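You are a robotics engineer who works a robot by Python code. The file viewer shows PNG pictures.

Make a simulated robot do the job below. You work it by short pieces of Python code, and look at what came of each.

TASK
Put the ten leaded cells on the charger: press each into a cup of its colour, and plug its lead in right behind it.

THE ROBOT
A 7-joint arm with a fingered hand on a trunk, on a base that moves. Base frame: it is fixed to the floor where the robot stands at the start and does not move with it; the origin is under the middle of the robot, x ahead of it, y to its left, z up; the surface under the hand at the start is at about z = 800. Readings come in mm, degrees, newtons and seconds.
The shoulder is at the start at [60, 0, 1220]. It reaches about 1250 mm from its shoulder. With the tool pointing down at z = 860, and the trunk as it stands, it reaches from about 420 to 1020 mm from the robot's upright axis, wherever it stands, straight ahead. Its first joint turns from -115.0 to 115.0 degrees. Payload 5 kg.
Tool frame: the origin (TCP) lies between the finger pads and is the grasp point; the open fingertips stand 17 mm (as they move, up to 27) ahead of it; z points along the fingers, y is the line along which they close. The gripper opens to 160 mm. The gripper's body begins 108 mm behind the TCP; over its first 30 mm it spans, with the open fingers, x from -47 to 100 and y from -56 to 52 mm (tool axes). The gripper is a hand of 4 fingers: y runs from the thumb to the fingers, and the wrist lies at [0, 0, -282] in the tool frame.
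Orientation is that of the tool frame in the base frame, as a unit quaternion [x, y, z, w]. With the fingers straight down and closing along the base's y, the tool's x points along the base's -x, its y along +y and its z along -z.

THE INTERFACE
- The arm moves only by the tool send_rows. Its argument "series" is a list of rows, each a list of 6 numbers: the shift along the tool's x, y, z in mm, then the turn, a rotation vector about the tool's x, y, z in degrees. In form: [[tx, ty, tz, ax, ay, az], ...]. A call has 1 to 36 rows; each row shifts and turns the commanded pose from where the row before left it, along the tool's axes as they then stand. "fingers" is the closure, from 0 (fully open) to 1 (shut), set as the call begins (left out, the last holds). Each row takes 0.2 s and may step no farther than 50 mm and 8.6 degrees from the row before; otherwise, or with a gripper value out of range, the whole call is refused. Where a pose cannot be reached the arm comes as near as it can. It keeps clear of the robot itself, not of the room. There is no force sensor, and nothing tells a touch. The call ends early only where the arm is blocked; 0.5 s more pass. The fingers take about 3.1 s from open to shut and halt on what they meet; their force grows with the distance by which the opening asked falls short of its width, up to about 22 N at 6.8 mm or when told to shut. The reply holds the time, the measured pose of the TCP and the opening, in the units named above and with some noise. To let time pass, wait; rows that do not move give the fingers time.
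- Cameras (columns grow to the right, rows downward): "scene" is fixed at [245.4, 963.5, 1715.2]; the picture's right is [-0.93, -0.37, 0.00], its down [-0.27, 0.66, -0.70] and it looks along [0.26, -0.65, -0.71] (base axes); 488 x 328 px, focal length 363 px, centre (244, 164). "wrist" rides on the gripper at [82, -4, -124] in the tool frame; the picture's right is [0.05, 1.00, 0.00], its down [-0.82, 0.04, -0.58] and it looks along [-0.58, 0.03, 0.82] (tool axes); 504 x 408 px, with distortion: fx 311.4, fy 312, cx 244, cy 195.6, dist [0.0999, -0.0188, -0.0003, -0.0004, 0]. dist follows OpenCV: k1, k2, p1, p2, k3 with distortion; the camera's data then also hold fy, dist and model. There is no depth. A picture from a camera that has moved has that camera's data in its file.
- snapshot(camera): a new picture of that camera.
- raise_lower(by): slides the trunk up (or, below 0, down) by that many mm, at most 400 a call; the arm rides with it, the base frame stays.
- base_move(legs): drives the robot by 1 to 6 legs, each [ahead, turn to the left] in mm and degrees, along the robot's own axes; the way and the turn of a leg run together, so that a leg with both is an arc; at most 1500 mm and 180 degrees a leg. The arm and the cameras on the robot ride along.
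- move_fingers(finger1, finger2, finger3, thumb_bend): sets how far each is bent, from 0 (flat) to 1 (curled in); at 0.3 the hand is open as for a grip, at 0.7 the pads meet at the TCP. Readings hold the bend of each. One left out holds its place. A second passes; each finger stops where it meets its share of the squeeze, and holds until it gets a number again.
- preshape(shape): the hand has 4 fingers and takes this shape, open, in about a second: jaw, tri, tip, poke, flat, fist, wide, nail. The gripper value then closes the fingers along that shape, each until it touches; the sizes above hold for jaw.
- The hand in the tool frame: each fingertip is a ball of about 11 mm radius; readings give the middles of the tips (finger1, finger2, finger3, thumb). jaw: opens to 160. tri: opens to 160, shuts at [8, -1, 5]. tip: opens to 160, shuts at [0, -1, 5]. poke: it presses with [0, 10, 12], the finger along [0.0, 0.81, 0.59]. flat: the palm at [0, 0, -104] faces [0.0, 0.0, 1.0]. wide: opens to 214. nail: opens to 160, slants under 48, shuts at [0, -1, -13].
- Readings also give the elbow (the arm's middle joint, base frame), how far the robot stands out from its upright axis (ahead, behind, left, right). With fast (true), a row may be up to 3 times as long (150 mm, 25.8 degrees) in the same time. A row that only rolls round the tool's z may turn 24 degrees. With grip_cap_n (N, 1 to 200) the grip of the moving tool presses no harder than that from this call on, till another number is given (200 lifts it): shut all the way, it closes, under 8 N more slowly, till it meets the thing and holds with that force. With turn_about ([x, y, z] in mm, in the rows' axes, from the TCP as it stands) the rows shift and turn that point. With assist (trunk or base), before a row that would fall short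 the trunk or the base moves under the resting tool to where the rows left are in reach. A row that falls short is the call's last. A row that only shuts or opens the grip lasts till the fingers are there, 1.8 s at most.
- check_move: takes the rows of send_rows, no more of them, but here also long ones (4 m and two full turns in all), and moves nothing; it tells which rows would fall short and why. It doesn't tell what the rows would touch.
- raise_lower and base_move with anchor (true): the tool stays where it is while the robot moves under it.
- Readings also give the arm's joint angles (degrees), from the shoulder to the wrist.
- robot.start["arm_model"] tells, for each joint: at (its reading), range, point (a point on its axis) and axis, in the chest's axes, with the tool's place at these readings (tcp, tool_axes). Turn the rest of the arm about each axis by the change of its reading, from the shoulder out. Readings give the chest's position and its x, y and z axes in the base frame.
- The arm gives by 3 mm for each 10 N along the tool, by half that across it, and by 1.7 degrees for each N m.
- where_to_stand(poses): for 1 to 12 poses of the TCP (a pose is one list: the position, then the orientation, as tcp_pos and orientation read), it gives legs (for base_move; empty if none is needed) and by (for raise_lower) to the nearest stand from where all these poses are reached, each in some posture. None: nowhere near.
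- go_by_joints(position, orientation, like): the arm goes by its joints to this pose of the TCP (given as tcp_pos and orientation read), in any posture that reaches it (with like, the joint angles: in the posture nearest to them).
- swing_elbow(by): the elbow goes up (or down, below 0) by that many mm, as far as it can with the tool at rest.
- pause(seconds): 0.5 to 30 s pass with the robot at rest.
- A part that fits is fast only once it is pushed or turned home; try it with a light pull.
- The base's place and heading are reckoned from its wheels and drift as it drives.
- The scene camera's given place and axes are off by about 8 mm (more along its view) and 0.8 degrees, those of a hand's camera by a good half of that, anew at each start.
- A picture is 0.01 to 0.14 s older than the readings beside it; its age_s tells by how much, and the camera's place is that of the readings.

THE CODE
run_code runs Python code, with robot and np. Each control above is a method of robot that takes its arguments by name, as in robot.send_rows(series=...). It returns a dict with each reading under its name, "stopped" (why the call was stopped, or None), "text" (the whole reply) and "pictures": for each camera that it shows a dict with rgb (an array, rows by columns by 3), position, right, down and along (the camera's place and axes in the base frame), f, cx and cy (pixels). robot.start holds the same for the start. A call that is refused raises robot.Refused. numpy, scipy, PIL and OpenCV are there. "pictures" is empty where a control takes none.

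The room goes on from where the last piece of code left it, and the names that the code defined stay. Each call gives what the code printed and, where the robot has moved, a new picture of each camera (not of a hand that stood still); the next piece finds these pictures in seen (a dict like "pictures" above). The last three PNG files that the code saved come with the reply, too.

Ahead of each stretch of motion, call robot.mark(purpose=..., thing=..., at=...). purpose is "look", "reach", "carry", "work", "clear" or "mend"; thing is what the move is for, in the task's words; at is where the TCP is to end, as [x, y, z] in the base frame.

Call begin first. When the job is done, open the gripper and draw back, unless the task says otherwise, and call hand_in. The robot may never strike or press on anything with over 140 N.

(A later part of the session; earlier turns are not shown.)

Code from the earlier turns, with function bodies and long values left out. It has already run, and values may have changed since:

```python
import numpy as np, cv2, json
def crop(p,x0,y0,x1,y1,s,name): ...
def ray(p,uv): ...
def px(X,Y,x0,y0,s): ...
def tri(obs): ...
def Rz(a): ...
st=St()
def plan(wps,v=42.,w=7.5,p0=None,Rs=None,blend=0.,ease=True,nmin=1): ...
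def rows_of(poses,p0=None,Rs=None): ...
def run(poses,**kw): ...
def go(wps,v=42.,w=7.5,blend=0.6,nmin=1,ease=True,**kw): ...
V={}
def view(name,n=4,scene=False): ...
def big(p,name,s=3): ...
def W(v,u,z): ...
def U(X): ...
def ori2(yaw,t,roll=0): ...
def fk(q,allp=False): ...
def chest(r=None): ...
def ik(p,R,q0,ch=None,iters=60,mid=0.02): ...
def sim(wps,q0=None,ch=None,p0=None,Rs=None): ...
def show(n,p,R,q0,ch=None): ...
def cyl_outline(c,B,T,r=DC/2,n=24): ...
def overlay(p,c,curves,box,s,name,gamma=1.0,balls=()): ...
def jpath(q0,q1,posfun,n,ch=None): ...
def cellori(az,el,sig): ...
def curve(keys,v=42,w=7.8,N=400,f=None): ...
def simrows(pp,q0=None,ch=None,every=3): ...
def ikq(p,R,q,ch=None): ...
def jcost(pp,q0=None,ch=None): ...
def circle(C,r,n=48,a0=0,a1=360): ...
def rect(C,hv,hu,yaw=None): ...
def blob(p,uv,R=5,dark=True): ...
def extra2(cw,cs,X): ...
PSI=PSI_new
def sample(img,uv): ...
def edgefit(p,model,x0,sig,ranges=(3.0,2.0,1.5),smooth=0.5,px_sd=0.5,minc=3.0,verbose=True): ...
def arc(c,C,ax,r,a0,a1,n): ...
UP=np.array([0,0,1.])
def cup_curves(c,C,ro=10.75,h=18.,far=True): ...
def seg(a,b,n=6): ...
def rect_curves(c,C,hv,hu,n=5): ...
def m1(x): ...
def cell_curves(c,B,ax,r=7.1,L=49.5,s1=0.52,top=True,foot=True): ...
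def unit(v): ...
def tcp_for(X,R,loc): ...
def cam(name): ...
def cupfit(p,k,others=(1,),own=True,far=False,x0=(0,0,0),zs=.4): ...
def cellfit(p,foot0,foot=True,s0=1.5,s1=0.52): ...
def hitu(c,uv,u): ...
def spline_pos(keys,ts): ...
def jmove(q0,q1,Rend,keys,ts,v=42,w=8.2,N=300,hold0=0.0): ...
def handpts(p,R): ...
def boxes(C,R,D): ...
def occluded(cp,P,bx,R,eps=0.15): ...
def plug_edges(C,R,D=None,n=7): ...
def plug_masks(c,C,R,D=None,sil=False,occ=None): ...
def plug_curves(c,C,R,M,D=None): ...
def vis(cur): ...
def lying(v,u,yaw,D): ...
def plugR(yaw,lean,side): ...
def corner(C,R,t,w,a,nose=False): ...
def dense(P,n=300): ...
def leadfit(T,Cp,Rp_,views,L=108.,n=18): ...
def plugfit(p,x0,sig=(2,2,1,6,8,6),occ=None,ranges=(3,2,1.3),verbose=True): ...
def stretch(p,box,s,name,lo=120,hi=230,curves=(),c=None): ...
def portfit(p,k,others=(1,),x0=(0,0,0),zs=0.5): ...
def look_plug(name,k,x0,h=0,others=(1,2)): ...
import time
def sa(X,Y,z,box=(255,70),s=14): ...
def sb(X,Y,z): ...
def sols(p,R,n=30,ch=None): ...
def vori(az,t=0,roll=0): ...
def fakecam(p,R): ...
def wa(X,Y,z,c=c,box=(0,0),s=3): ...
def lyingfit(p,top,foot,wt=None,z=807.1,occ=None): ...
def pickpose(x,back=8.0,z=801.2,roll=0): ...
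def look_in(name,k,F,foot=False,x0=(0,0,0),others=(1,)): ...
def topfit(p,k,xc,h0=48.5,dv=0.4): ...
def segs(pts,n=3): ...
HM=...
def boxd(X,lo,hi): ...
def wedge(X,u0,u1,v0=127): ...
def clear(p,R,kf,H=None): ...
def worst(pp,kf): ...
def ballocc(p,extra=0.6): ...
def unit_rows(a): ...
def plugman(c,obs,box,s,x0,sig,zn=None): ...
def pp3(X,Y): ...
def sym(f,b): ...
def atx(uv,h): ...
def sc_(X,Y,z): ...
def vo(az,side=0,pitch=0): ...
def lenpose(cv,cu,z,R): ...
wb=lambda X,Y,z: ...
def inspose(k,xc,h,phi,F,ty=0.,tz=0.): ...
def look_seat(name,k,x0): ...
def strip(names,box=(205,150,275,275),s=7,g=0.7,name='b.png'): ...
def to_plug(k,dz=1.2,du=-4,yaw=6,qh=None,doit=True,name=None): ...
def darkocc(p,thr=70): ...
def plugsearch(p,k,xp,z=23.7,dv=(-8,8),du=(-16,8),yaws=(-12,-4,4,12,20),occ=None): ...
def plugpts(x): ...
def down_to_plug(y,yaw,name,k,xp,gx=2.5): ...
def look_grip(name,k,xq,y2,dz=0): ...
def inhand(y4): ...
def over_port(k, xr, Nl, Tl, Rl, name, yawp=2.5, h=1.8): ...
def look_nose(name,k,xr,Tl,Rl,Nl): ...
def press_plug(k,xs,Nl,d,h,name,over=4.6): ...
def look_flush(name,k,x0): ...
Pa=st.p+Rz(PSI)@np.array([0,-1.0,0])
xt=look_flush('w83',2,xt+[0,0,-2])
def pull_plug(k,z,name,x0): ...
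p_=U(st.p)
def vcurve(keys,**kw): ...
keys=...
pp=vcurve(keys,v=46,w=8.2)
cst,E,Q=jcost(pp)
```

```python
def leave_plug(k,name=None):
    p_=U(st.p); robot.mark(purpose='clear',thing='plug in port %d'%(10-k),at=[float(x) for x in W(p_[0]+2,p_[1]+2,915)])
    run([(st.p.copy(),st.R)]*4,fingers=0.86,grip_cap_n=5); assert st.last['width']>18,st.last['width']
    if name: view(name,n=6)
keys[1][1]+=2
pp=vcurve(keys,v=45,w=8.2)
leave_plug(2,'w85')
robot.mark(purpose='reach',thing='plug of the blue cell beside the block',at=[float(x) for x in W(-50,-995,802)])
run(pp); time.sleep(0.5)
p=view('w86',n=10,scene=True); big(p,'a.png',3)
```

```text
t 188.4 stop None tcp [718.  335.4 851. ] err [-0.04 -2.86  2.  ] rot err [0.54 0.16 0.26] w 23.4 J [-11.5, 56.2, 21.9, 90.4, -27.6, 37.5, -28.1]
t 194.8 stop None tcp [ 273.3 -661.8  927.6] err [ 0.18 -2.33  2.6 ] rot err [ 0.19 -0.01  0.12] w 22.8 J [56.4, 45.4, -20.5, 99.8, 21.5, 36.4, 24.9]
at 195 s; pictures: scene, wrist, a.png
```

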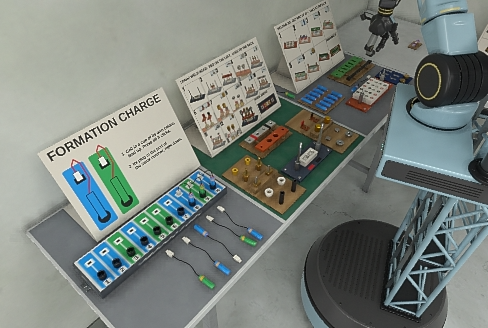

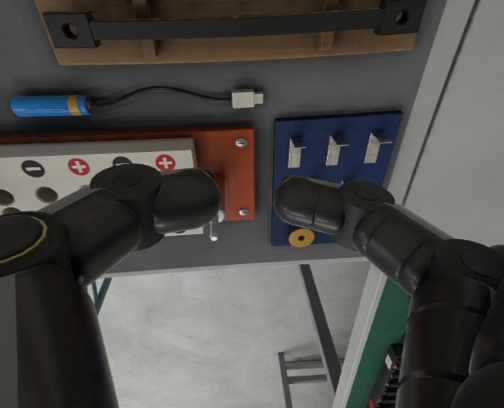

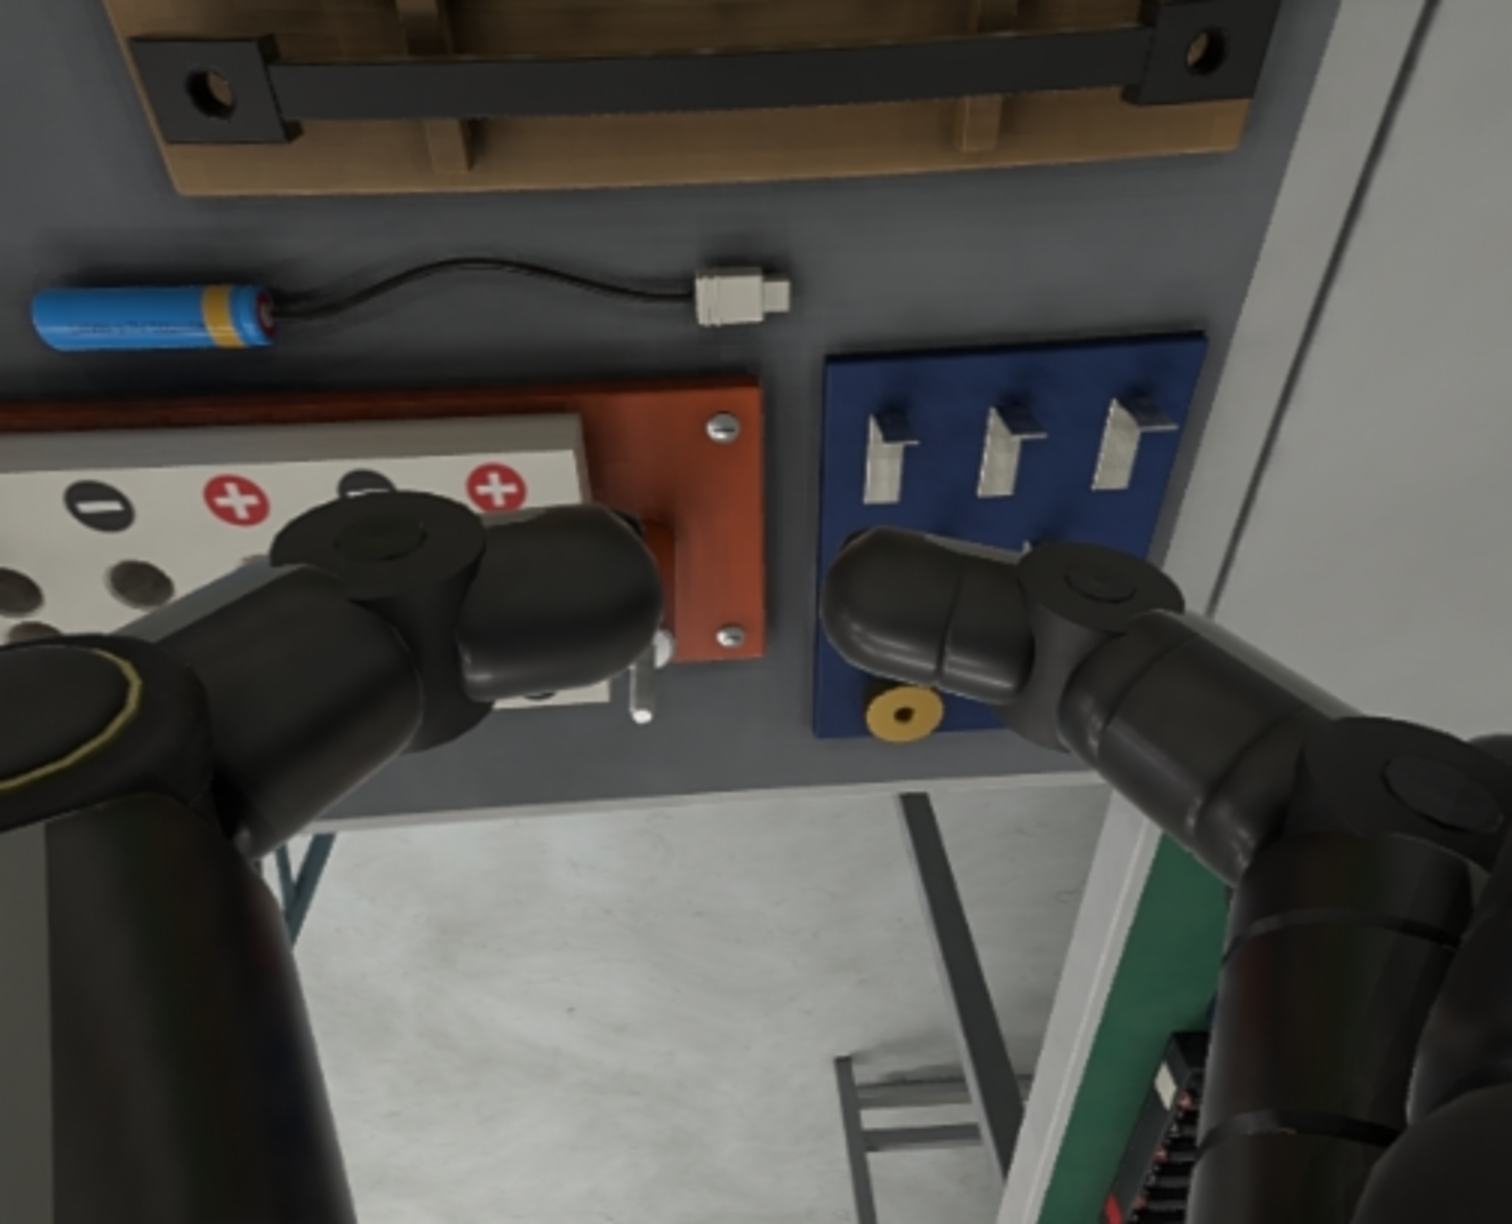

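```python
p=V['w86']; c=cam(p); wb=lambda X,Y,z: wa(X,Y,z,c)
print('FB',wb(36,319,807),wb(262,316,807))
yF,pc=plugfit(p,[-50,-985,803.6,90,90,0],sig=(3,3,.05,4,.2,4),ranges=(4,2,1.3))
print('plug',wb(696,298,805),wb(789,295,805))
print('tray3',wb(179,197,805),wb(1240,151,805),'bar ends',wb(168,143,826),wb(287,143,826),wb(130,40,826),wb(1140,104,826),wb(1255,98,826),'bar',wb(600,112,822))
print('red',wb(760,386,808),wb(764,656,808),wb(0,415,808),'block',wb(580,413,808),wb(0,434,808))
print('block top',hitu(c,px(574,449,0,0,3),wb(580,413,808)[1]))
print('blue plate',wb(826,362,805),wb(1206,340,805),wb(815,738,805))
for b_,t_ in (((886,414),(902,443)),((1006,407),(1030,435)),((1130,399),(1158,428))):
    b=wb(*b_,806); d=ray(c,px(*t_,0,0,3)); t=(b[0]-U(c['position'])[0])/(d@Rz(PSI)[:,0]); print('tab',b,U(c['position']+d*t))
print('table end',wb(1430,0,800),wb(1210,612,800))
overlay(p,c,pc,(0,0,420,200),4,'a.png',0.6)
```

```text
FB [ -49.7 -829.8  807. ] [ -50.1 -880.9  807. ]
fit [ -50.07 -985.38  803.6    89.91   89.99   -0.09] sd [0.2  0.25 0.05 2.86 0.2  2.86] rms 0.38 n 42 / 72
plug [ -49.9 -988.5  805. ] [  -50.3 -1012.6   805. ]
tray3 [ -23.3 -871.2  805. ] [  -23.2 -1120.2   805. ] bar ends [  -8.5 -882.9  826. ] [  -8.6 -905.9  826. ] [   8.9 -883.1  826. ] [   -7.9 -1084.4   826. ] [   -8.5 -1108.4   826. ] bar [  -4.7 -970.   822. ]
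red [  -73.5 -1004.6   808. ] [ -168.9 -1005.    808. ] [ -73.5 -811.2  808. ] block [ -78.7 -955.2  808. ] [ -78.6 -808.8  808. ]
block top [ -78.36 -955.2   829.98]
blue plate [  -68.9 -1022.9   805. ] [  -69.5 -1125.7   805. ] [ -211.2 -1023.4   805. ]
tab [  -84.7 -1040.3   806. ] [  -84.7  -1041.1    824.05]
tab [  -84.8 -1074.1   806. ] [  -84.8  -1075.28   823.7 ]
tab [  -84.8 -1108.7   806. ] [  -84.8  -1108.67   824.34]
table end [    3.3 -1155.5   800. ] [ -167.5 -1156.2   800. ]
at 195 s; pictures: a.png
```

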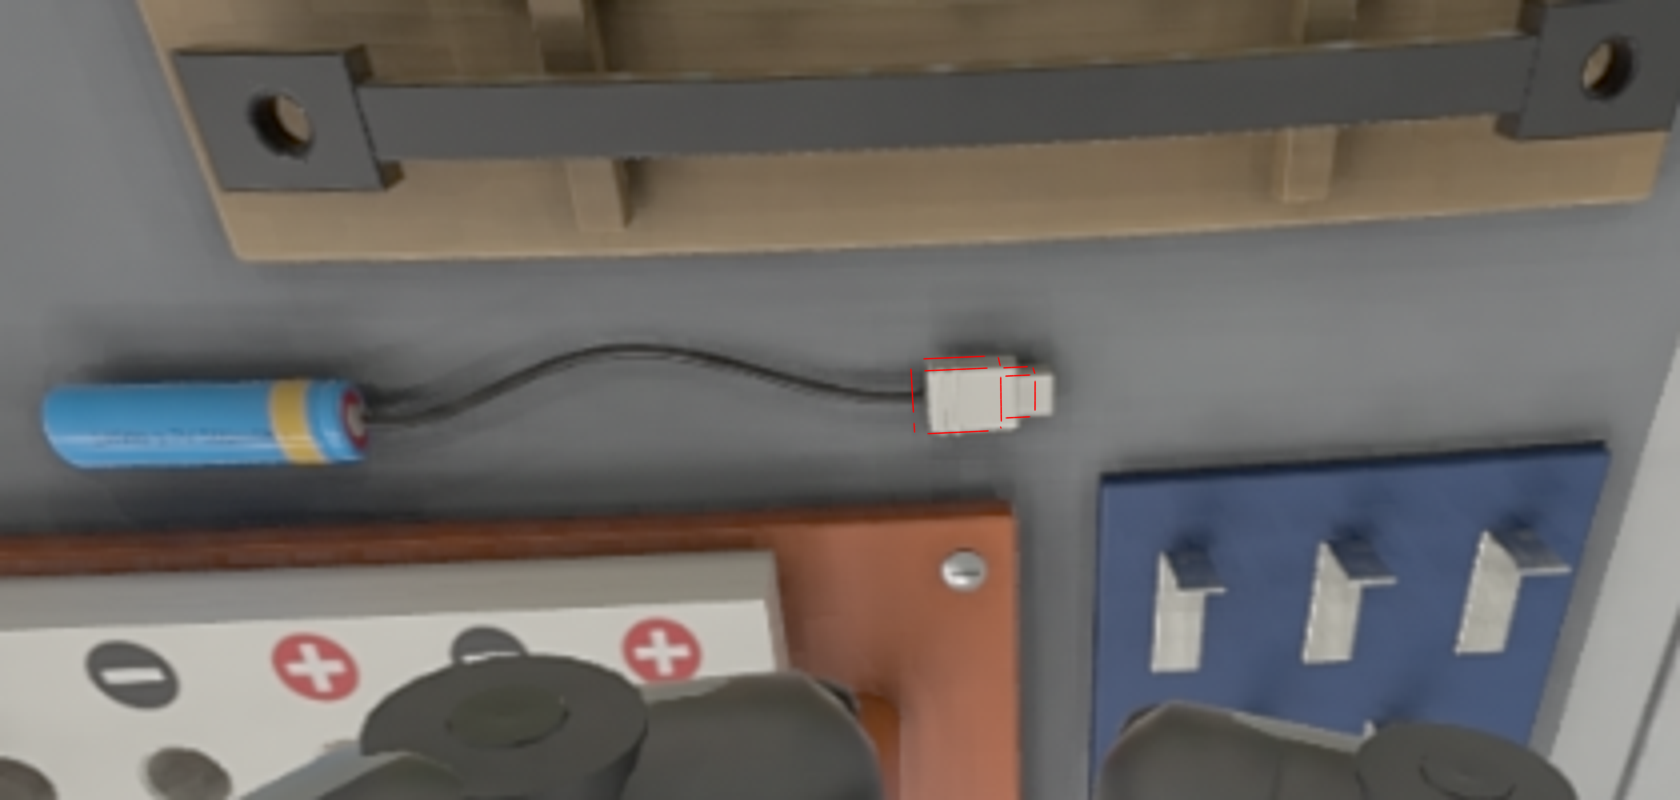

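```python
OB=[([-86,-1046,800],[-84,-1035,825]),([-86,-1080,800],[-84,-1069,825]),([-86,-1114,800],[-84,-1103,825]),([-8.5,-1109,800],[9,-1084,827]),([-5,-1084,800],[5,-906,824]),([-8.5,-906,800],[9,-883,827]),
    ([-163,-957,800],[-78.5,-787,830]),([-169,-1005,800],[-73.5,-737,808]),([-211,-1126,800],[-69,-1023,805]),([-23.3,-1120,800],[98,-868,805]),([-125,-981,800],[-109,-965,885])]
NM=['tab1','tab2','tab3','barR','bar','barL','block','red','blue','tray3','post2']
def handmodel(width=22,creep=0.):
    d=(width-22)/2
    th=segs([[0,-24-d,-14,11.5],[0,-46-d*.9,-23.5,13],[0,-68-d*.6,-57,16],[0,-42,-112,15]],5)
    f2=segs([[0,22+d,-12,11],[0,46+d*.9,-20,11.5],[0,64+d*.6,-57,13],[0,42,-106,13]],5)
    tip=np.array([124,-14.])+creep*np.array([-29,18.]); dj=np.array([107,-33.])+creep*np.array([-20,13.]); mj=np.array([78,-66.])+creep*np.array([-10,7.])
    sp=[segs([[s,*tip,11],[s,*dj,11.5],[s,*mj,13],[s,42,-106,13]],5) for s in (30,-30)]
    return np.vstack([th,f2,*sp,HM[-23:]])
def obclear(P,R,H,OB=OB,NM=NM):
    X=U(P+H[:,:3]@R.T); return {n:round(float((boxd(X,*b)-H[:,3]).min()),1) for n,b in zip(NM,OB)}
RF=vo(2.5,4,4); PF=W(-50.05,-1013.5,803)-0*RF[:,0]
for w_,cr in ((46,0),(17,0.3),(17,0.6)): print(w_,cr,obclear(PF,RF,handmodel(w_,cr)))
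print('shifted',obclear(PF+Rz(PSI)@np.array([0,-8,0.]),RF,handmodel(17,.6)))
```

```text
46 0 {'tab1': 23.4, 'tab2': 23.2, 'tab3': 5.3, 'barR': 9.5, 'bar': 28.9, 'barL': 46.4, 'block': 9.7, 'red': 10.4, 'blue': 10.7, 'tray3': 16.1, 'post2': 22.6}
17 0.3 {'tab1': 22.7, 'tab2': 21.7, 'tab3': -1.6, 'barR': 2.4, 'bar': 23.0, 'barL': 51.2, 'block': 10.3, 'red': 11.3, 'blue': 1.9, 'tray3': 6.9, 'post2': 22.6}
17 0.6 {'tab1': 22.7, 'tab2': 15.7, 'tab3': -4.6, 'barR': -2.1, 'bar': 16.6, 'barL': 51.2, 'block': 10.3, 'red': 11.3, 'blue': -4.5, 'tray3': -0.3, 'post2': 22.6}
shifted {'tab1': 22.8, 'tab2': 21.7, 'tab3': -3.0, 'barR': 1.5, 'bar': 22.4, 'barL': 56.0, 'block': 11.7, 'red': 11.3, 'blue': -3.9, 'tray3': 1.4, 'post2': 22.6}
at 195 s; pictures: none, as the robot has not moved
```

```python
RF=vo(3.5,4.5,3); PF=W(-50.9,-1013.5,803)
print(obclear(PF,RF,handmodel(46,0))); print(obclear(PF+RF[:,1]*[1,1,0]*24,RF,handmodel(17,.6)))
pp=plan([(PF+UP*50,RF,30),(PF+UP*16,RF,16)],blend=0.6)
print([min(obclear(a,b,handmodel(46,0)).values()) for a,b in pp])
run(pp,fingers=0.7125,grip_cap_n=200); time.sleep(0.5)
p=view('w87',n=8); c=cam(p); big(p,'a.png',3); print(st.last['fingertips'])
```

```text
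{'tab1': 23.4, 'tab2': 23.8, 'tab3': 7.1, 'barR': 8.5, 'bar': 28.0, 'barL': 47.1, 'block': 8.2, 'red': 9.1, 'blue': 12.1, 'tray3': 16.1, 'post2': 23.0}
{'tab1': 25.3, 'tab2': 24.1, 'tab3': 10.0, 'barR': 11.4, 'bar': 31.8, 'barL': 66.3, 'block': 17.2, 'red': 11.5, 'blue': 9.3, 'tray3': 13.1, 'post2': 24.5}
[62.3, 48.3, 39.4, 23.8, 14.0, 11.4]
t 196.3 stop None tcp [ 265.9 -681.6  819.8] err [ 0.31 -1.98  0.8 ] rot err [ 0.03 -0.    0.01] w 47.2 J [64.6, 54.0, -11.9, 98.0, 23.5, 24.9, 12.6]
[[29.7, 124.4, -14.4], [0.1, 32.8, -11.9], [-30.1, 124.7, -15.0], [0.8, -36.4, -14.3]]
at 196 s; pictures: scene, wrist, a.png
```

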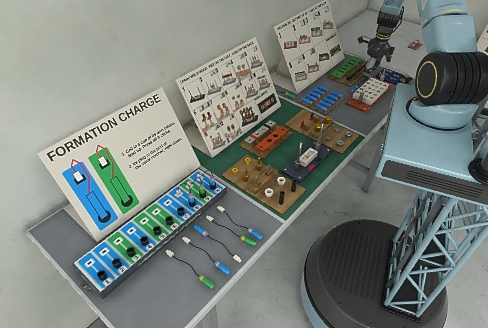

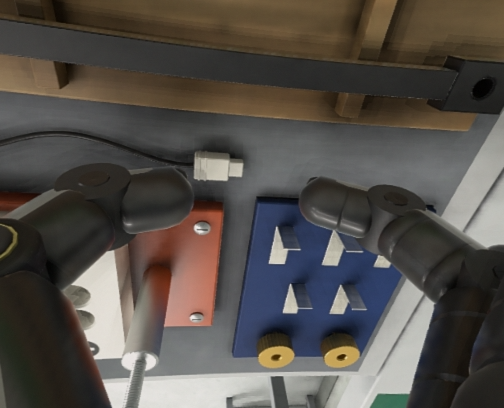

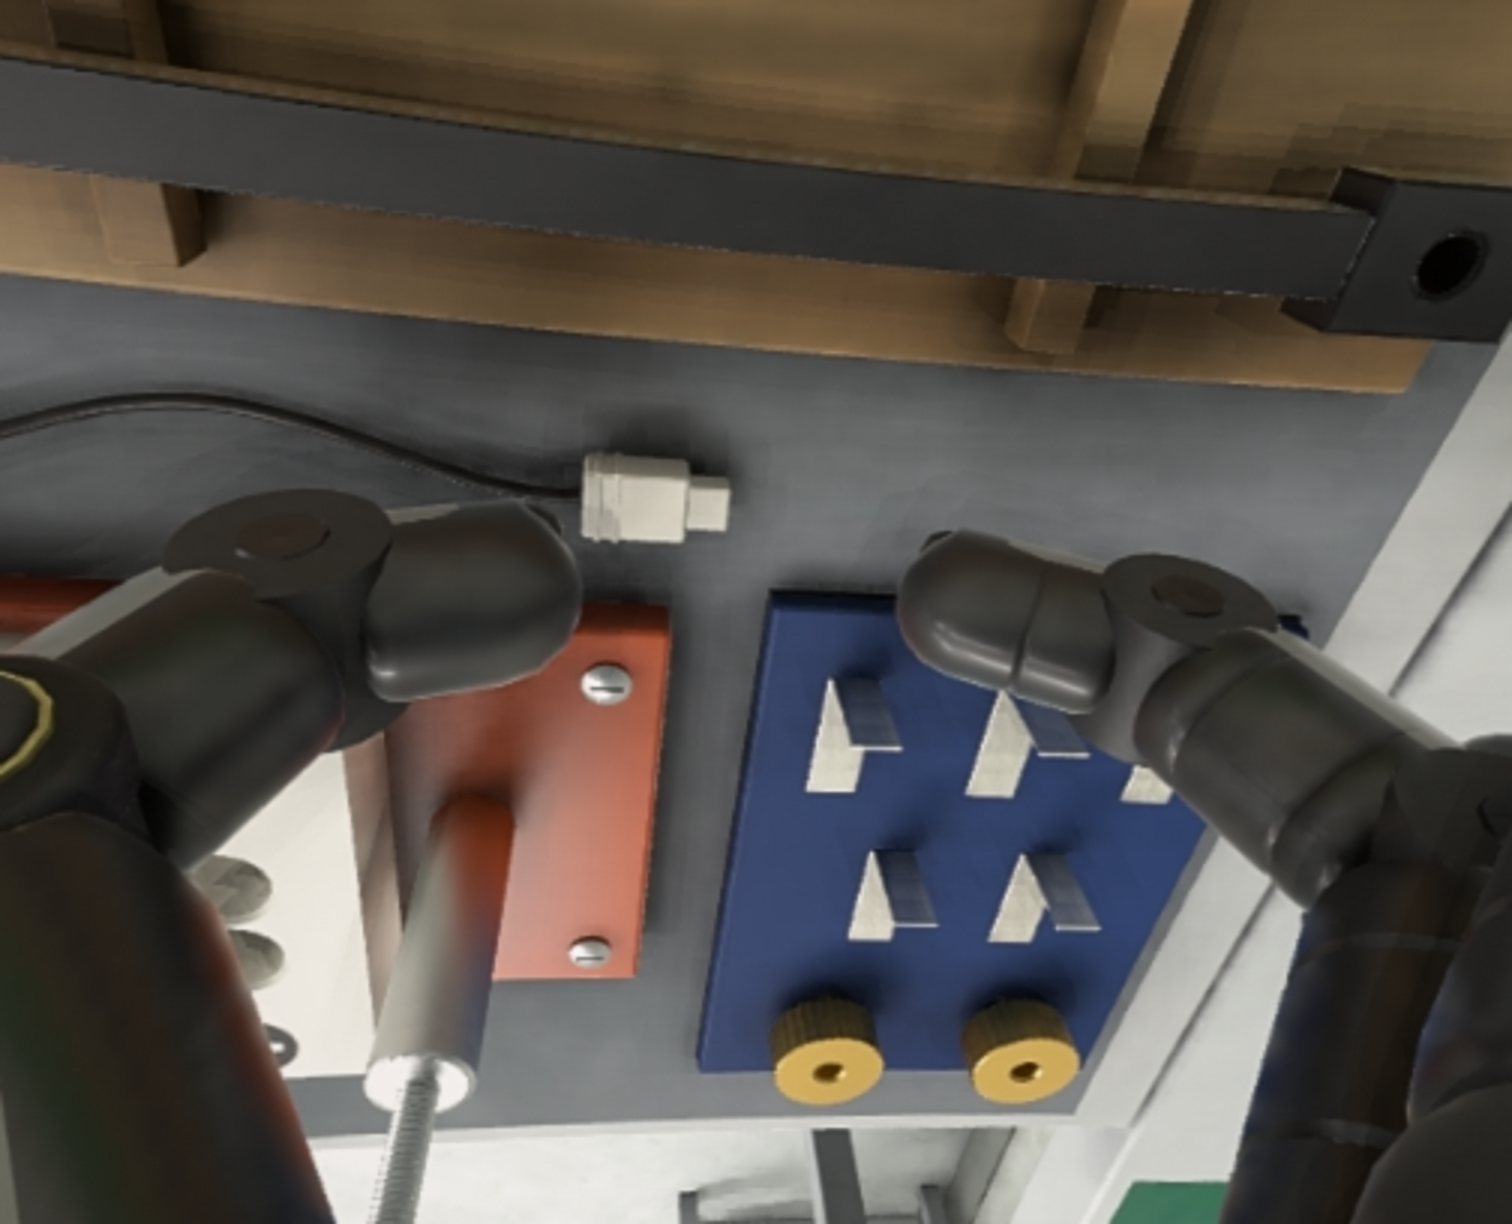

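```python
yF,pc=plugfit(p,[-50,-988.7,803.6,90,90,0],sig=(3,3,.05,4,.2,4),ranges=(4,2,1.3))
c86=cam('w86')
for n,a_,b_ in (('bar hole',(1207,50),(1450,266)),('bar corner',(1140,104),(1328,332)),('tab1 top',(917,443),(900,749)),('tab2 top',(1045,435),(1087,756)),('screw',(722,428),(606,685)),('tray',(1240,151),(1408,391))):
    X,e=tri([(c86,px(*a_,0,0,3)),(c,px(*b_,0,0,3))]); print(n,U(X),e)
print('plug back in tool at depth',RF.T@(W(*yF[:3])-PF))
stretch(p,(150,130,270,200),10,'a.png',20,230,curves=pc,c=c)
```

```text
fit [ -50.21 -988.34  803.61   89.96   90.02   -0.04] sd [0.1  0.04 0.05 2.83 0.2  2.83] rms 0.34 n 76 / 78
bar hole [    1.49 -1093.21   830.89] [array([-0. ,  0.1]), array([ 0.1, -0.1])]
bar corner [   -7.15 -1082.15   830.92] [array([-0.1,  0.1]), array([ 0.1, -0.2])]
tab1 top [  -84.   -1044.62   825.9 ] [array([-0.,  0.]), array([ 0., -0.])]
tab2 top [  -83.73 -1078.19   826.32] [array([-0.,  0.]), array([ 0., -0.])]
screw [ -83.38 -993.72  811.92] [array([0., 0.]), array([-0.1, -0. ])]
tray [  -22.73 -1120.4    804.9 ] [array([ 0.4, -0.8]), array([-0.7,  1. ])]
plug back in tool at depth [  2.26 -24.96  -2.46]
at 196 s; pictures: a.png
```

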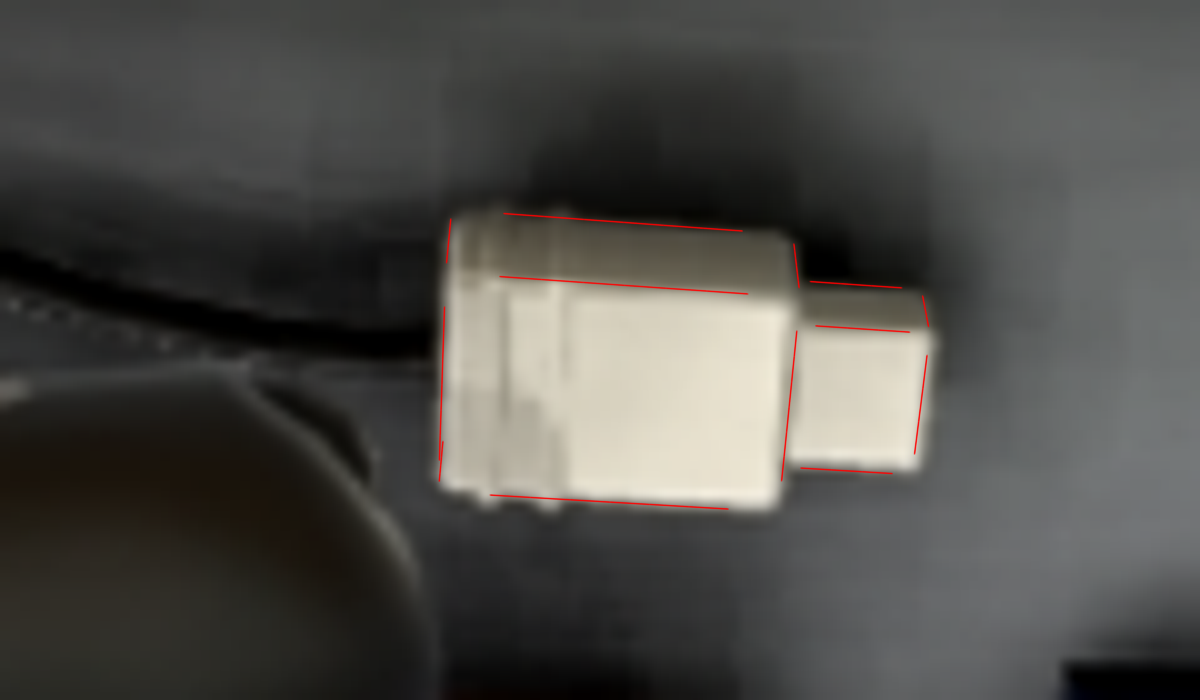

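```python
OB[3]=([-7.5,-1106,800],[10,-1082,831]); OB[2]=([-85,-1114,800],[-83.5,-1103,826.5])
PF=W(-49.0,-1013.5,802.2); print(obclear(PF+UP*.8,RF,handmodel(47,0)))
go([(PF+UP*5,RF,6),(PF,RF,4)],ease=False,blend=0)
PF2=W(-49.6,-1037,802.2)
run([(PF+(PF2-PF)*t,RF) for t in (.2,.5,.8,1,1,1)],fingers=1.0,grip_cap_n=5); time.sleep(0.2)
p=view('w88',n=6); crop(p,120,110,380,260,5,'a.png'); print(st.last['fingertips'])
```

```text
{'tab1': 25.3, 'tab2': 25.7, 'tab3': 6.7, 'barR': 7.4, 'bar': 27.4, 'barL': 45.5, 'block': 10.0, 'red': 10.8, 'blue': 12.2, 'tray3': 16.1, 'post2': 23.9}
t 197.6 stop None tcp [ 266.6 -681.3  803.6] err [-0.79 -1.09  1.4 ] rot err [ 0.14 -0.02  0.13] w 47.2 J [64.8, 55.6, -11.4, 97.3, 23.8, 24.0, 12.4]
t 199.3 stop None tcp [ 260.1 -703.4  803.8] err [ 0.57 -1.03  1.6 ] rot err [ 0.03 -0.    0.01] w 16.4 J [65.9, 56.8, -11.8, 94.1, 23.3, 26.1, 12.1]
[[29.7, 124.4, -14.4], [0.7, 17.6, -11.3], [-30.1, 124.7, -15.0], [0.5, -22.1, -13.1]]
at 199 s; pictures: scene, wrist, a.png
```

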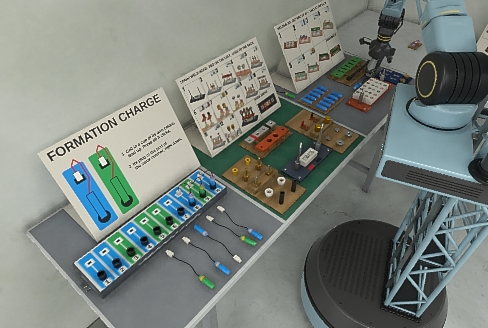

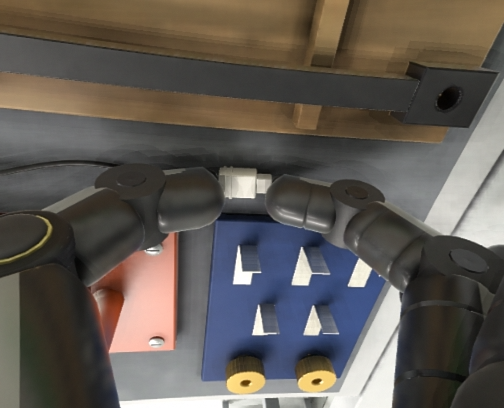

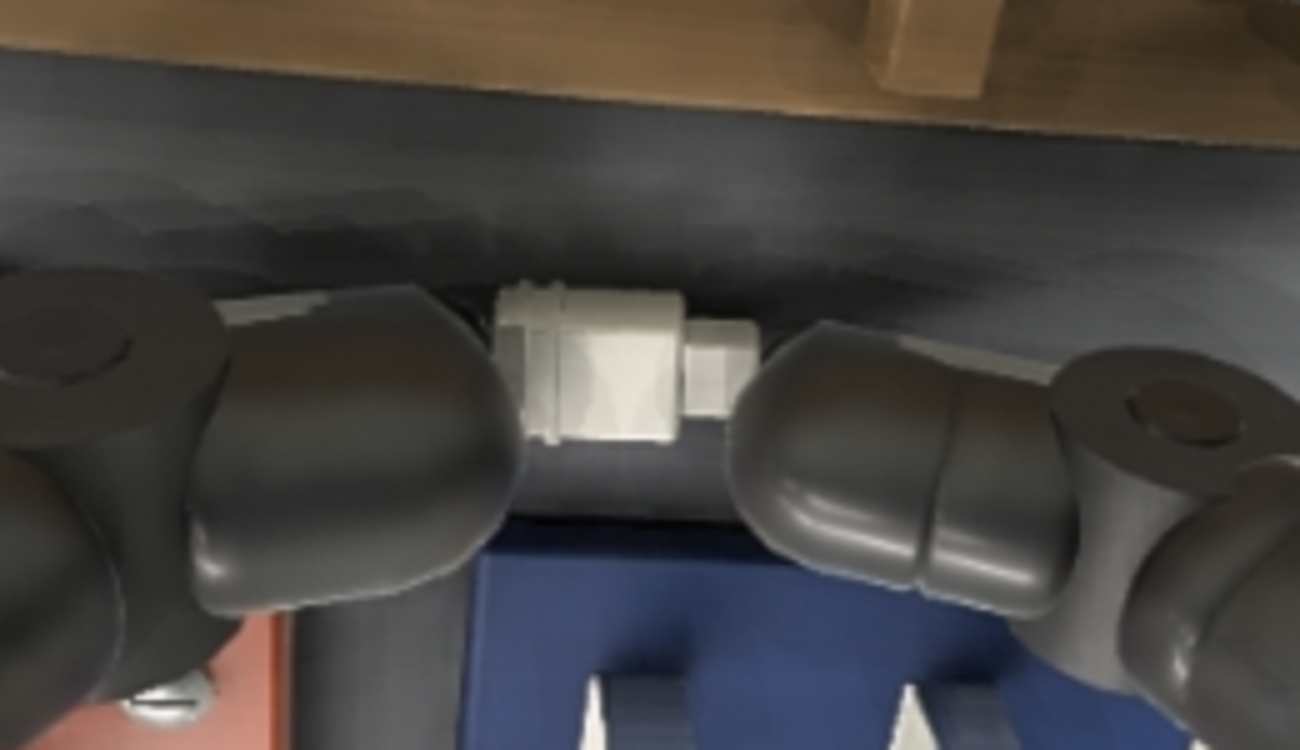

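```python
a=U(st.p); foot=np.array([-50,-866.,807])
def arcpt(foot,az,R_,el): return foot+R_*np.array([np.cos(np.radians(az))*np.cos(np.radians(el)),np.sin(np.radians(az))*np.cos(np.radians(el)),np.sin(np.radians(el))])
keys=[[*(a-[0,0,1.2]),3.5,4.5,3],[a[0],a[1]+1,822,3.5,8,2]]+[[*arcpt(foot,-90,168,e),3,s,0] for e,s in ((20,18),(42,31),(65,40),(84,44))]+[[-50,-876,1005,0,45,0]]
lift=vcurve(keys,v=19,w=5); cst,E,Q=jcost(lift); print(len(lift),E,np.round(Q[-1]),Q[:,3].max())
print([min(obclear(a_,b_,handmodel(17,.6)).items(),key=lambda t:t[1]) for a_,b_ in lift[::2]])
keys2=[keys[-1],[-62,-770,1015,-15,43,0],[-115,-647,1000,-30,42,0]]
trav=vcurve(keys2,v=22,w=5); cst,E,Q2=jcost(trav,Q[-1]); print(len(trav),E,np.round(Q2[-1]),Q2[:,3].max())
f2=np.array([-115,-645,807.])
keys3=[keys2[-1]]+[[*arcpt(f2,-120,r_,e),-30,s,0] for e,s,r_ in ((86,42,166),(65,39,168),(42,32,170),(20,24,171),(3,16,172))]
lay=vcurve(keys3,v=19,w=5); cst,E,Q3=jcost(lay,Q2[-1]); print(len(lay),E,np.round(Q3[-1]),Q3[:,3].max(),np.round(U(lay[-1][0])))
pk=vcurve([keys3[-1],[-175,-745,880,-75,5,0],[-138,-683,830,-120,0,0]]); cst,E,Q4=jcost(pk,Q3[-1]); print(E,np.round(Q4[-1]))
```

```text
17 0.00026454649539787935 [  2.  48. -57. 131.  38.  -4.  29.] 131.6900742379842
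[('tab3', 12.1), ('block', 32.5), ('post2', 42.6), ('post2', 49.5), ('post2', 65.9), ('post2', 88.1), ('post2', 112.8), ('block', 125.9), ('block', 150.2)]
13 0.00039013329729887776 [-36.  72. -79. 136.  44.  43.  65.] 136.21399805039923
16 0.0005274867554753277 [ 51.  45. -13. 136.  58.  -8.  21.] 140.43157439804378 [-201. -794.  816.]
0.0012487128427717585 [ 21.  50. -39. 139.  92.  29.  87.]
at 199 s; pictures: none, as the robot has not moved
```

```python
def fbplan(sm,az1,az2,pt=0):
    keys=[[*(a-[0,0,1.2]),3.5,4.5,3],[a[0],a[1]+1,822,3.5,8,2]]+[[*arcpt(foot,-90,168,e),3+(az1-3)*s,4.5+(sm-4.5)*s,pt*s] for e,s in ((20,.35),(42,.65),(65,.88),(84,.98))]+[[-50,-876,1005,az1,sm,pt]]
    lift=vcurve(keys,v=19,w=5); c1,E1,Q=jcost(lift)
    keys2=[keys[-1],[-62,-770,1015,(az1+az2)/2,sm,pt],[-115,-647,1000,az2,sm,pt]]
    trav=vcurve(keys2,v=22,w=5); c2,E2,Q2=jcost(trav,Q[-1])
    keys3=[keys2[-1]]+[[*arcpt(f2,az2-90,r_,e),az2,16+(sm-16)*s,pt*s] for e,s,r_ in ((86,1,166),(65,.9,168),(42,.65,170),(20,.3,171),(3,0,172))]
    lay=vcurve(keys3,v=19,w=5); c3,E3,Q3=jcost(lay,Q2[-1])
    QQ=np.vstack([Q,Q2,Q3]); return lift,trav,lay,QQ,(round(c1),round(c2),round(c3),round(max(E1,E2,E3),2))
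for sm,az1,az2,pt in ((45,0,-30,0),(30,0,-30,0),(40,-10,-30,-15),(40,-10,-30,15),(40,0,-30,25)):
    lift,trav,lay,QQ,cc=fbplan(sm,az1,az2,pt); print(sm,az1,az2,pt,cc,np.abs(np.diff(QQ,axis=0)).max().round(1)); print(np.round(QQ[::6]).astype(int).tolist())
```

```text
45 0 -30 0 (673, 566, 1497, np.float64(0.0)) 10.5
[[66, 57, -12, 94, 23, 26, 12], [45, 48, -28, 111, 23, 7, 23], [17, 48, -47, 126, 30, -5, 31], [1, 48, -57, 131, 35, -3, 32], [-22, 65, -74, 132, 43, 23, 49], [-37, 73, -78, 135, 42, 42, 67], [-30, 72, -73, 138, 48, 34, 63], [-1, 55, -55, 140, 59, 12, 39], [50, 45, -14, 136, 53, -7, 25]]
30 0 -30 0 (431, 391, 791, np.float64(0.0)) 6.7
[[66, 57, -12, 94, 23, 26, 12], [50, 47, -24, 107, 22, 16, 21], [29, 41, -39, 121, 22, 8, 30], [14, 38, -50, 127, 22, 9, 35], [-10, 45, -65, 131, 28, 22, 53], [-27, 50, -71, 138, 33, 32, 70], [-18, 49, -64, 140, 37, 24, 65], [13, 43, -45, 140, 40, 7, 49], [46, 46, -18, 136, 37, -5, 43]]
40 -10 -30 -15 (722, 152, 1000, np.float64(0.0)) 9.5
[[66, 57, -12, 94, 23, 26, 12], [38, 54, -37, 104, 20, 21, 33], [11, 58, -56, 114, 17, 22, 48], [-1, 58, -64, 119, 16, 26, 52], [-13, 59, -68, 122, 18, 39, 63], [-25, 60, -69, 129, 22, 47, 74], [-19, 60, -65, 131, 26, 39, 71], [3, 53, -53, 135, 33, 20, 58], [46, 46, -18, 136, 35, -5, 44]]
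40 -10 -30 15 (615, 1313, 1251, np.float64(0.0)) 12.2
[[66, 57, -12, 94, 23, 26, 12], [54, 45, -18, 112, 28, 4, 21], [32, 39, -30, 128, 40, -13, 27], [16, 36, -41, 133, 52, -13, 24], [-22, 60, -75, 137, 72, 17, 32], [-41, 74, -81, 143, 62, 34, 59], [-33, 69, -73, 145, 73, 24, 48], [-8, 65, -65, 145, 106, 25, -1], [11, 71, -58, 136, 103, 38, -8]]
40 0 -30 25 (677, 459, 531, np.float64(39.57)) 7.0
[[66, 57, -12, 94, 23, 26, 12], [70, 43, -3, 115, 27, -3, 10], [72, 34, 8, 133, 28, -31, 20], [66, 28, 9, 140, 34, -37, 22], [49, 25, 11, 144, 69, -45, 19], [38, 27, 18, 147, 94, -54, 27], [41, 32, 14, 147, 84, -52, 34], [56, 35, 6, 147, 63, -37, 28], [58, 44, -5, 136, 70, -13, 6]]
at 199 s; pictures: none, as the robot has not moved
```

```python
lift,trav,lay,QQ,cc=fbplan(36,-10,-30,-12); print(cc)
lift=[(st.p-UP*1.3,st.R)]*2+lift
assert 'every row is in reach' in robot.check_move(series=rows_of(lift))['text']
robot.mark(purpose='carry',thing='blue cell by its plug to the free mat',at=[float(x) for x in lay[-1][0]])
run(lift[:7]); print(st.last['fingertips'])
assert st.last['width']>12
p=view('w89',n=3); crop(p,120,110,380,260,5,'a.png')
```

```text
(652, 163, 886, np.float64(0.0))
t 201.3 stop None tcp [ 263.9 -685.4  877.2] err [-0.98 -0.71  0.36] rot err [0.18 0.39 0.03] w 13.3 J [45.0, 52.4, -30.4, 102.4, 20.6, 21.8, 28.4]
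[[30.3, 100.6, 2.1], [-0.4, 16.0, -11.2], [-30.1, 100.3, 1.9], [0.3, -23.0, -12.9]]
at 201 s; pictures: scene, wrist, a.png
```

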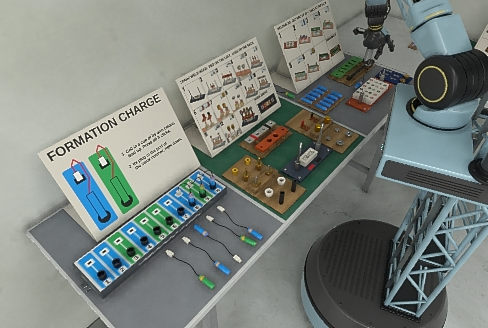

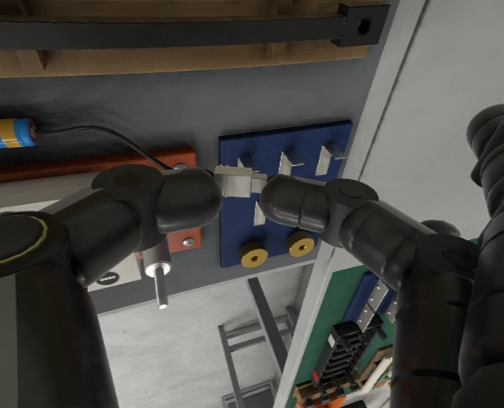

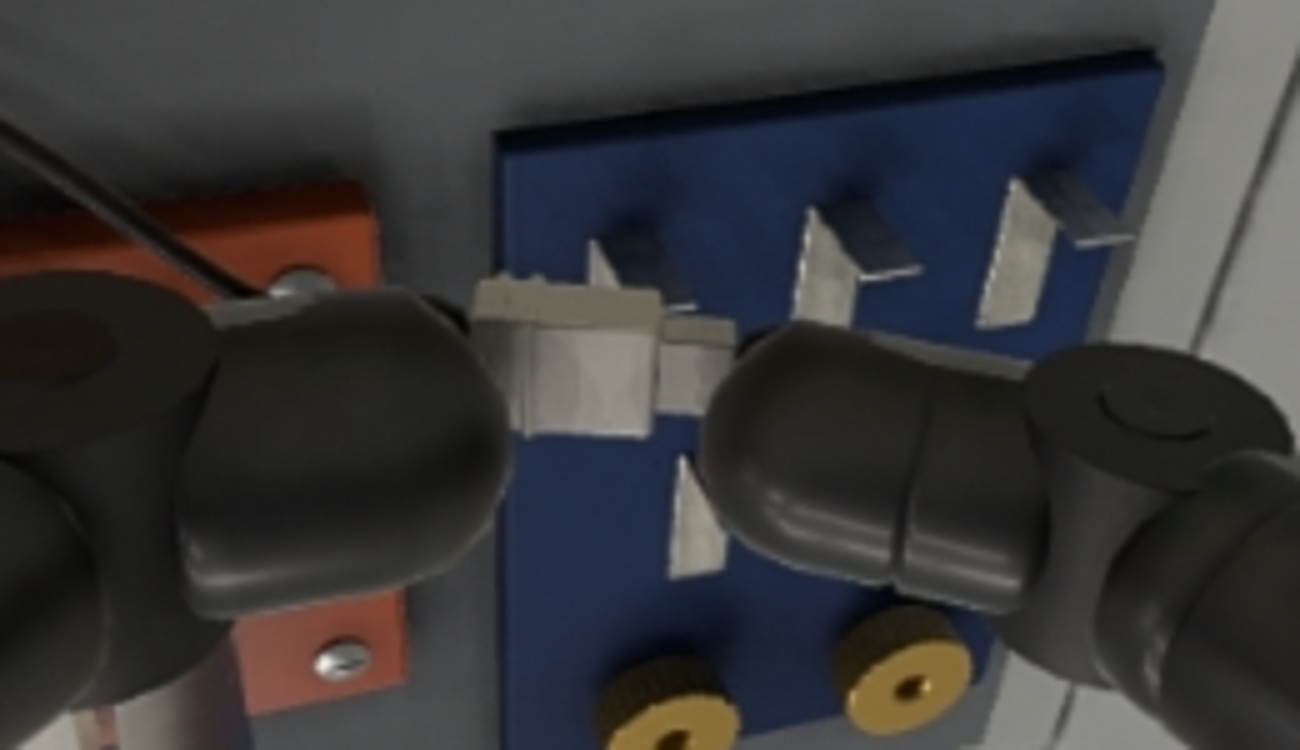

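```python
run(lift[7:]); time.sleep(1.0)
p=view('w90',n=3,scene=True); big(p,'a.png',2); crop(p['scene'],320,20,420,120,10,'b.png'); print(st.last['fingertips'])
```

```text
t 204.3 stop None tcp [ 309.1 -548.9 1006.8] err [-0.03  0.3   1.8 ] rot err [ 0.04  0.13 -0.  ] w 13.2 J [2.4, 52.9, -61.3, 118.9, 16.0, 25.7, 51.3]
[[30.3, 100.6, 2.1], [-0.4, 16.0, -11.2], [-30.1, 100.3, 1.9], [0.3, -23.0, -12.9]]
at 206 s; pictures: scene, wrist, a.png, b.png
```

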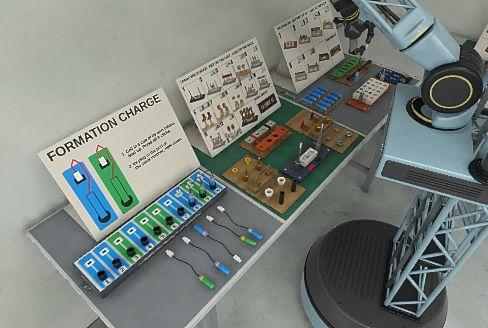

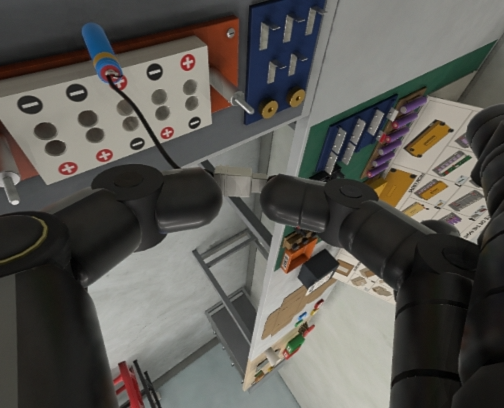

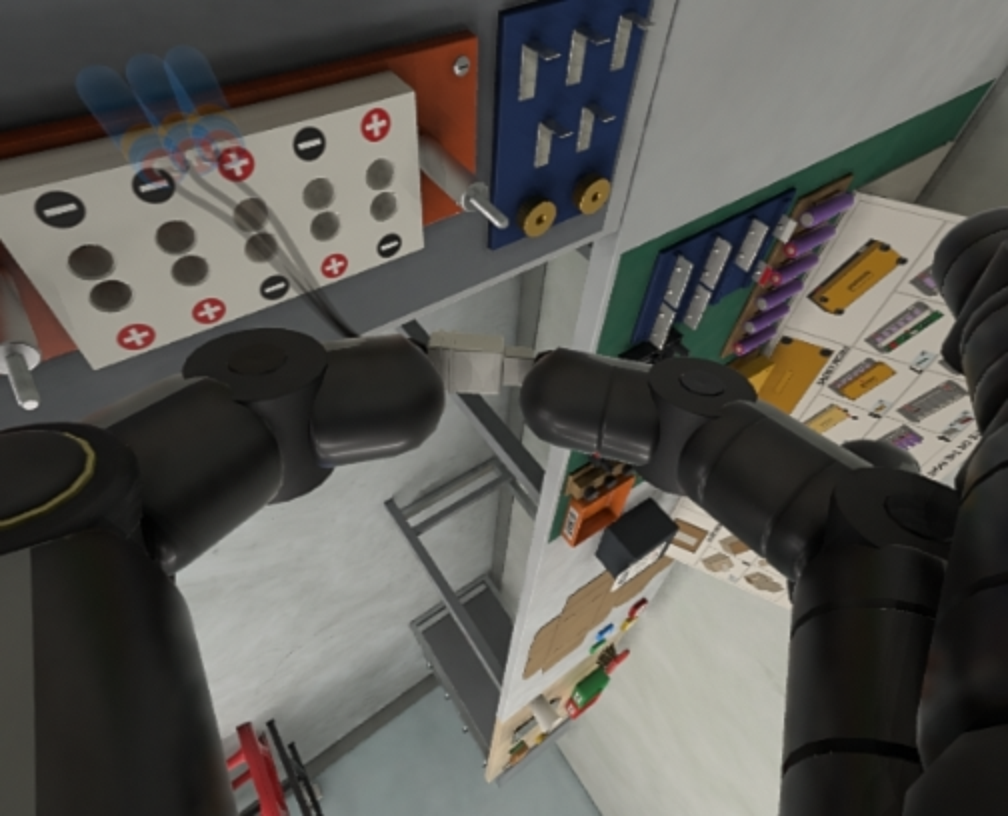

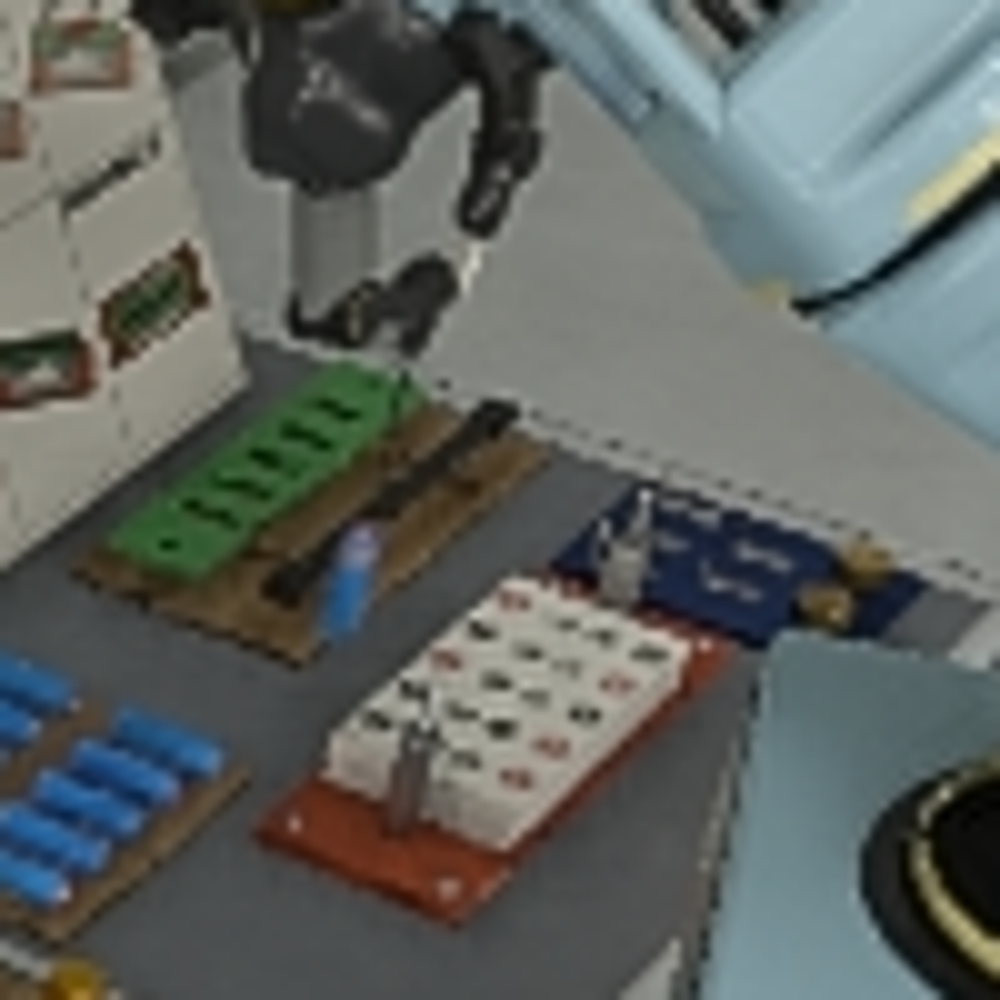

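```python
assert 'every row is in reach' in robot.check_move(series=rows_of(trav+lay))['text']
run(trav+lay); time.sleep(0.5)
p=view('w91',n=4,scene=True); big(p,'a.png',2); crop(p['scene'],320,70,410,150,11,'b.png')
```

```text
t 214.7 stop None tcp [ 191.5 -426.2  817.5] err [ 0.25 -2.03  1.5 ] rot err [-0.21 -0.19 -0.06] w 13.2 J [45.1, 46.2, -19.2, 136.1, 33.1, -4.1, 46.7]
at 215 s; pictures: scene, wrist, a.png, b.png
```

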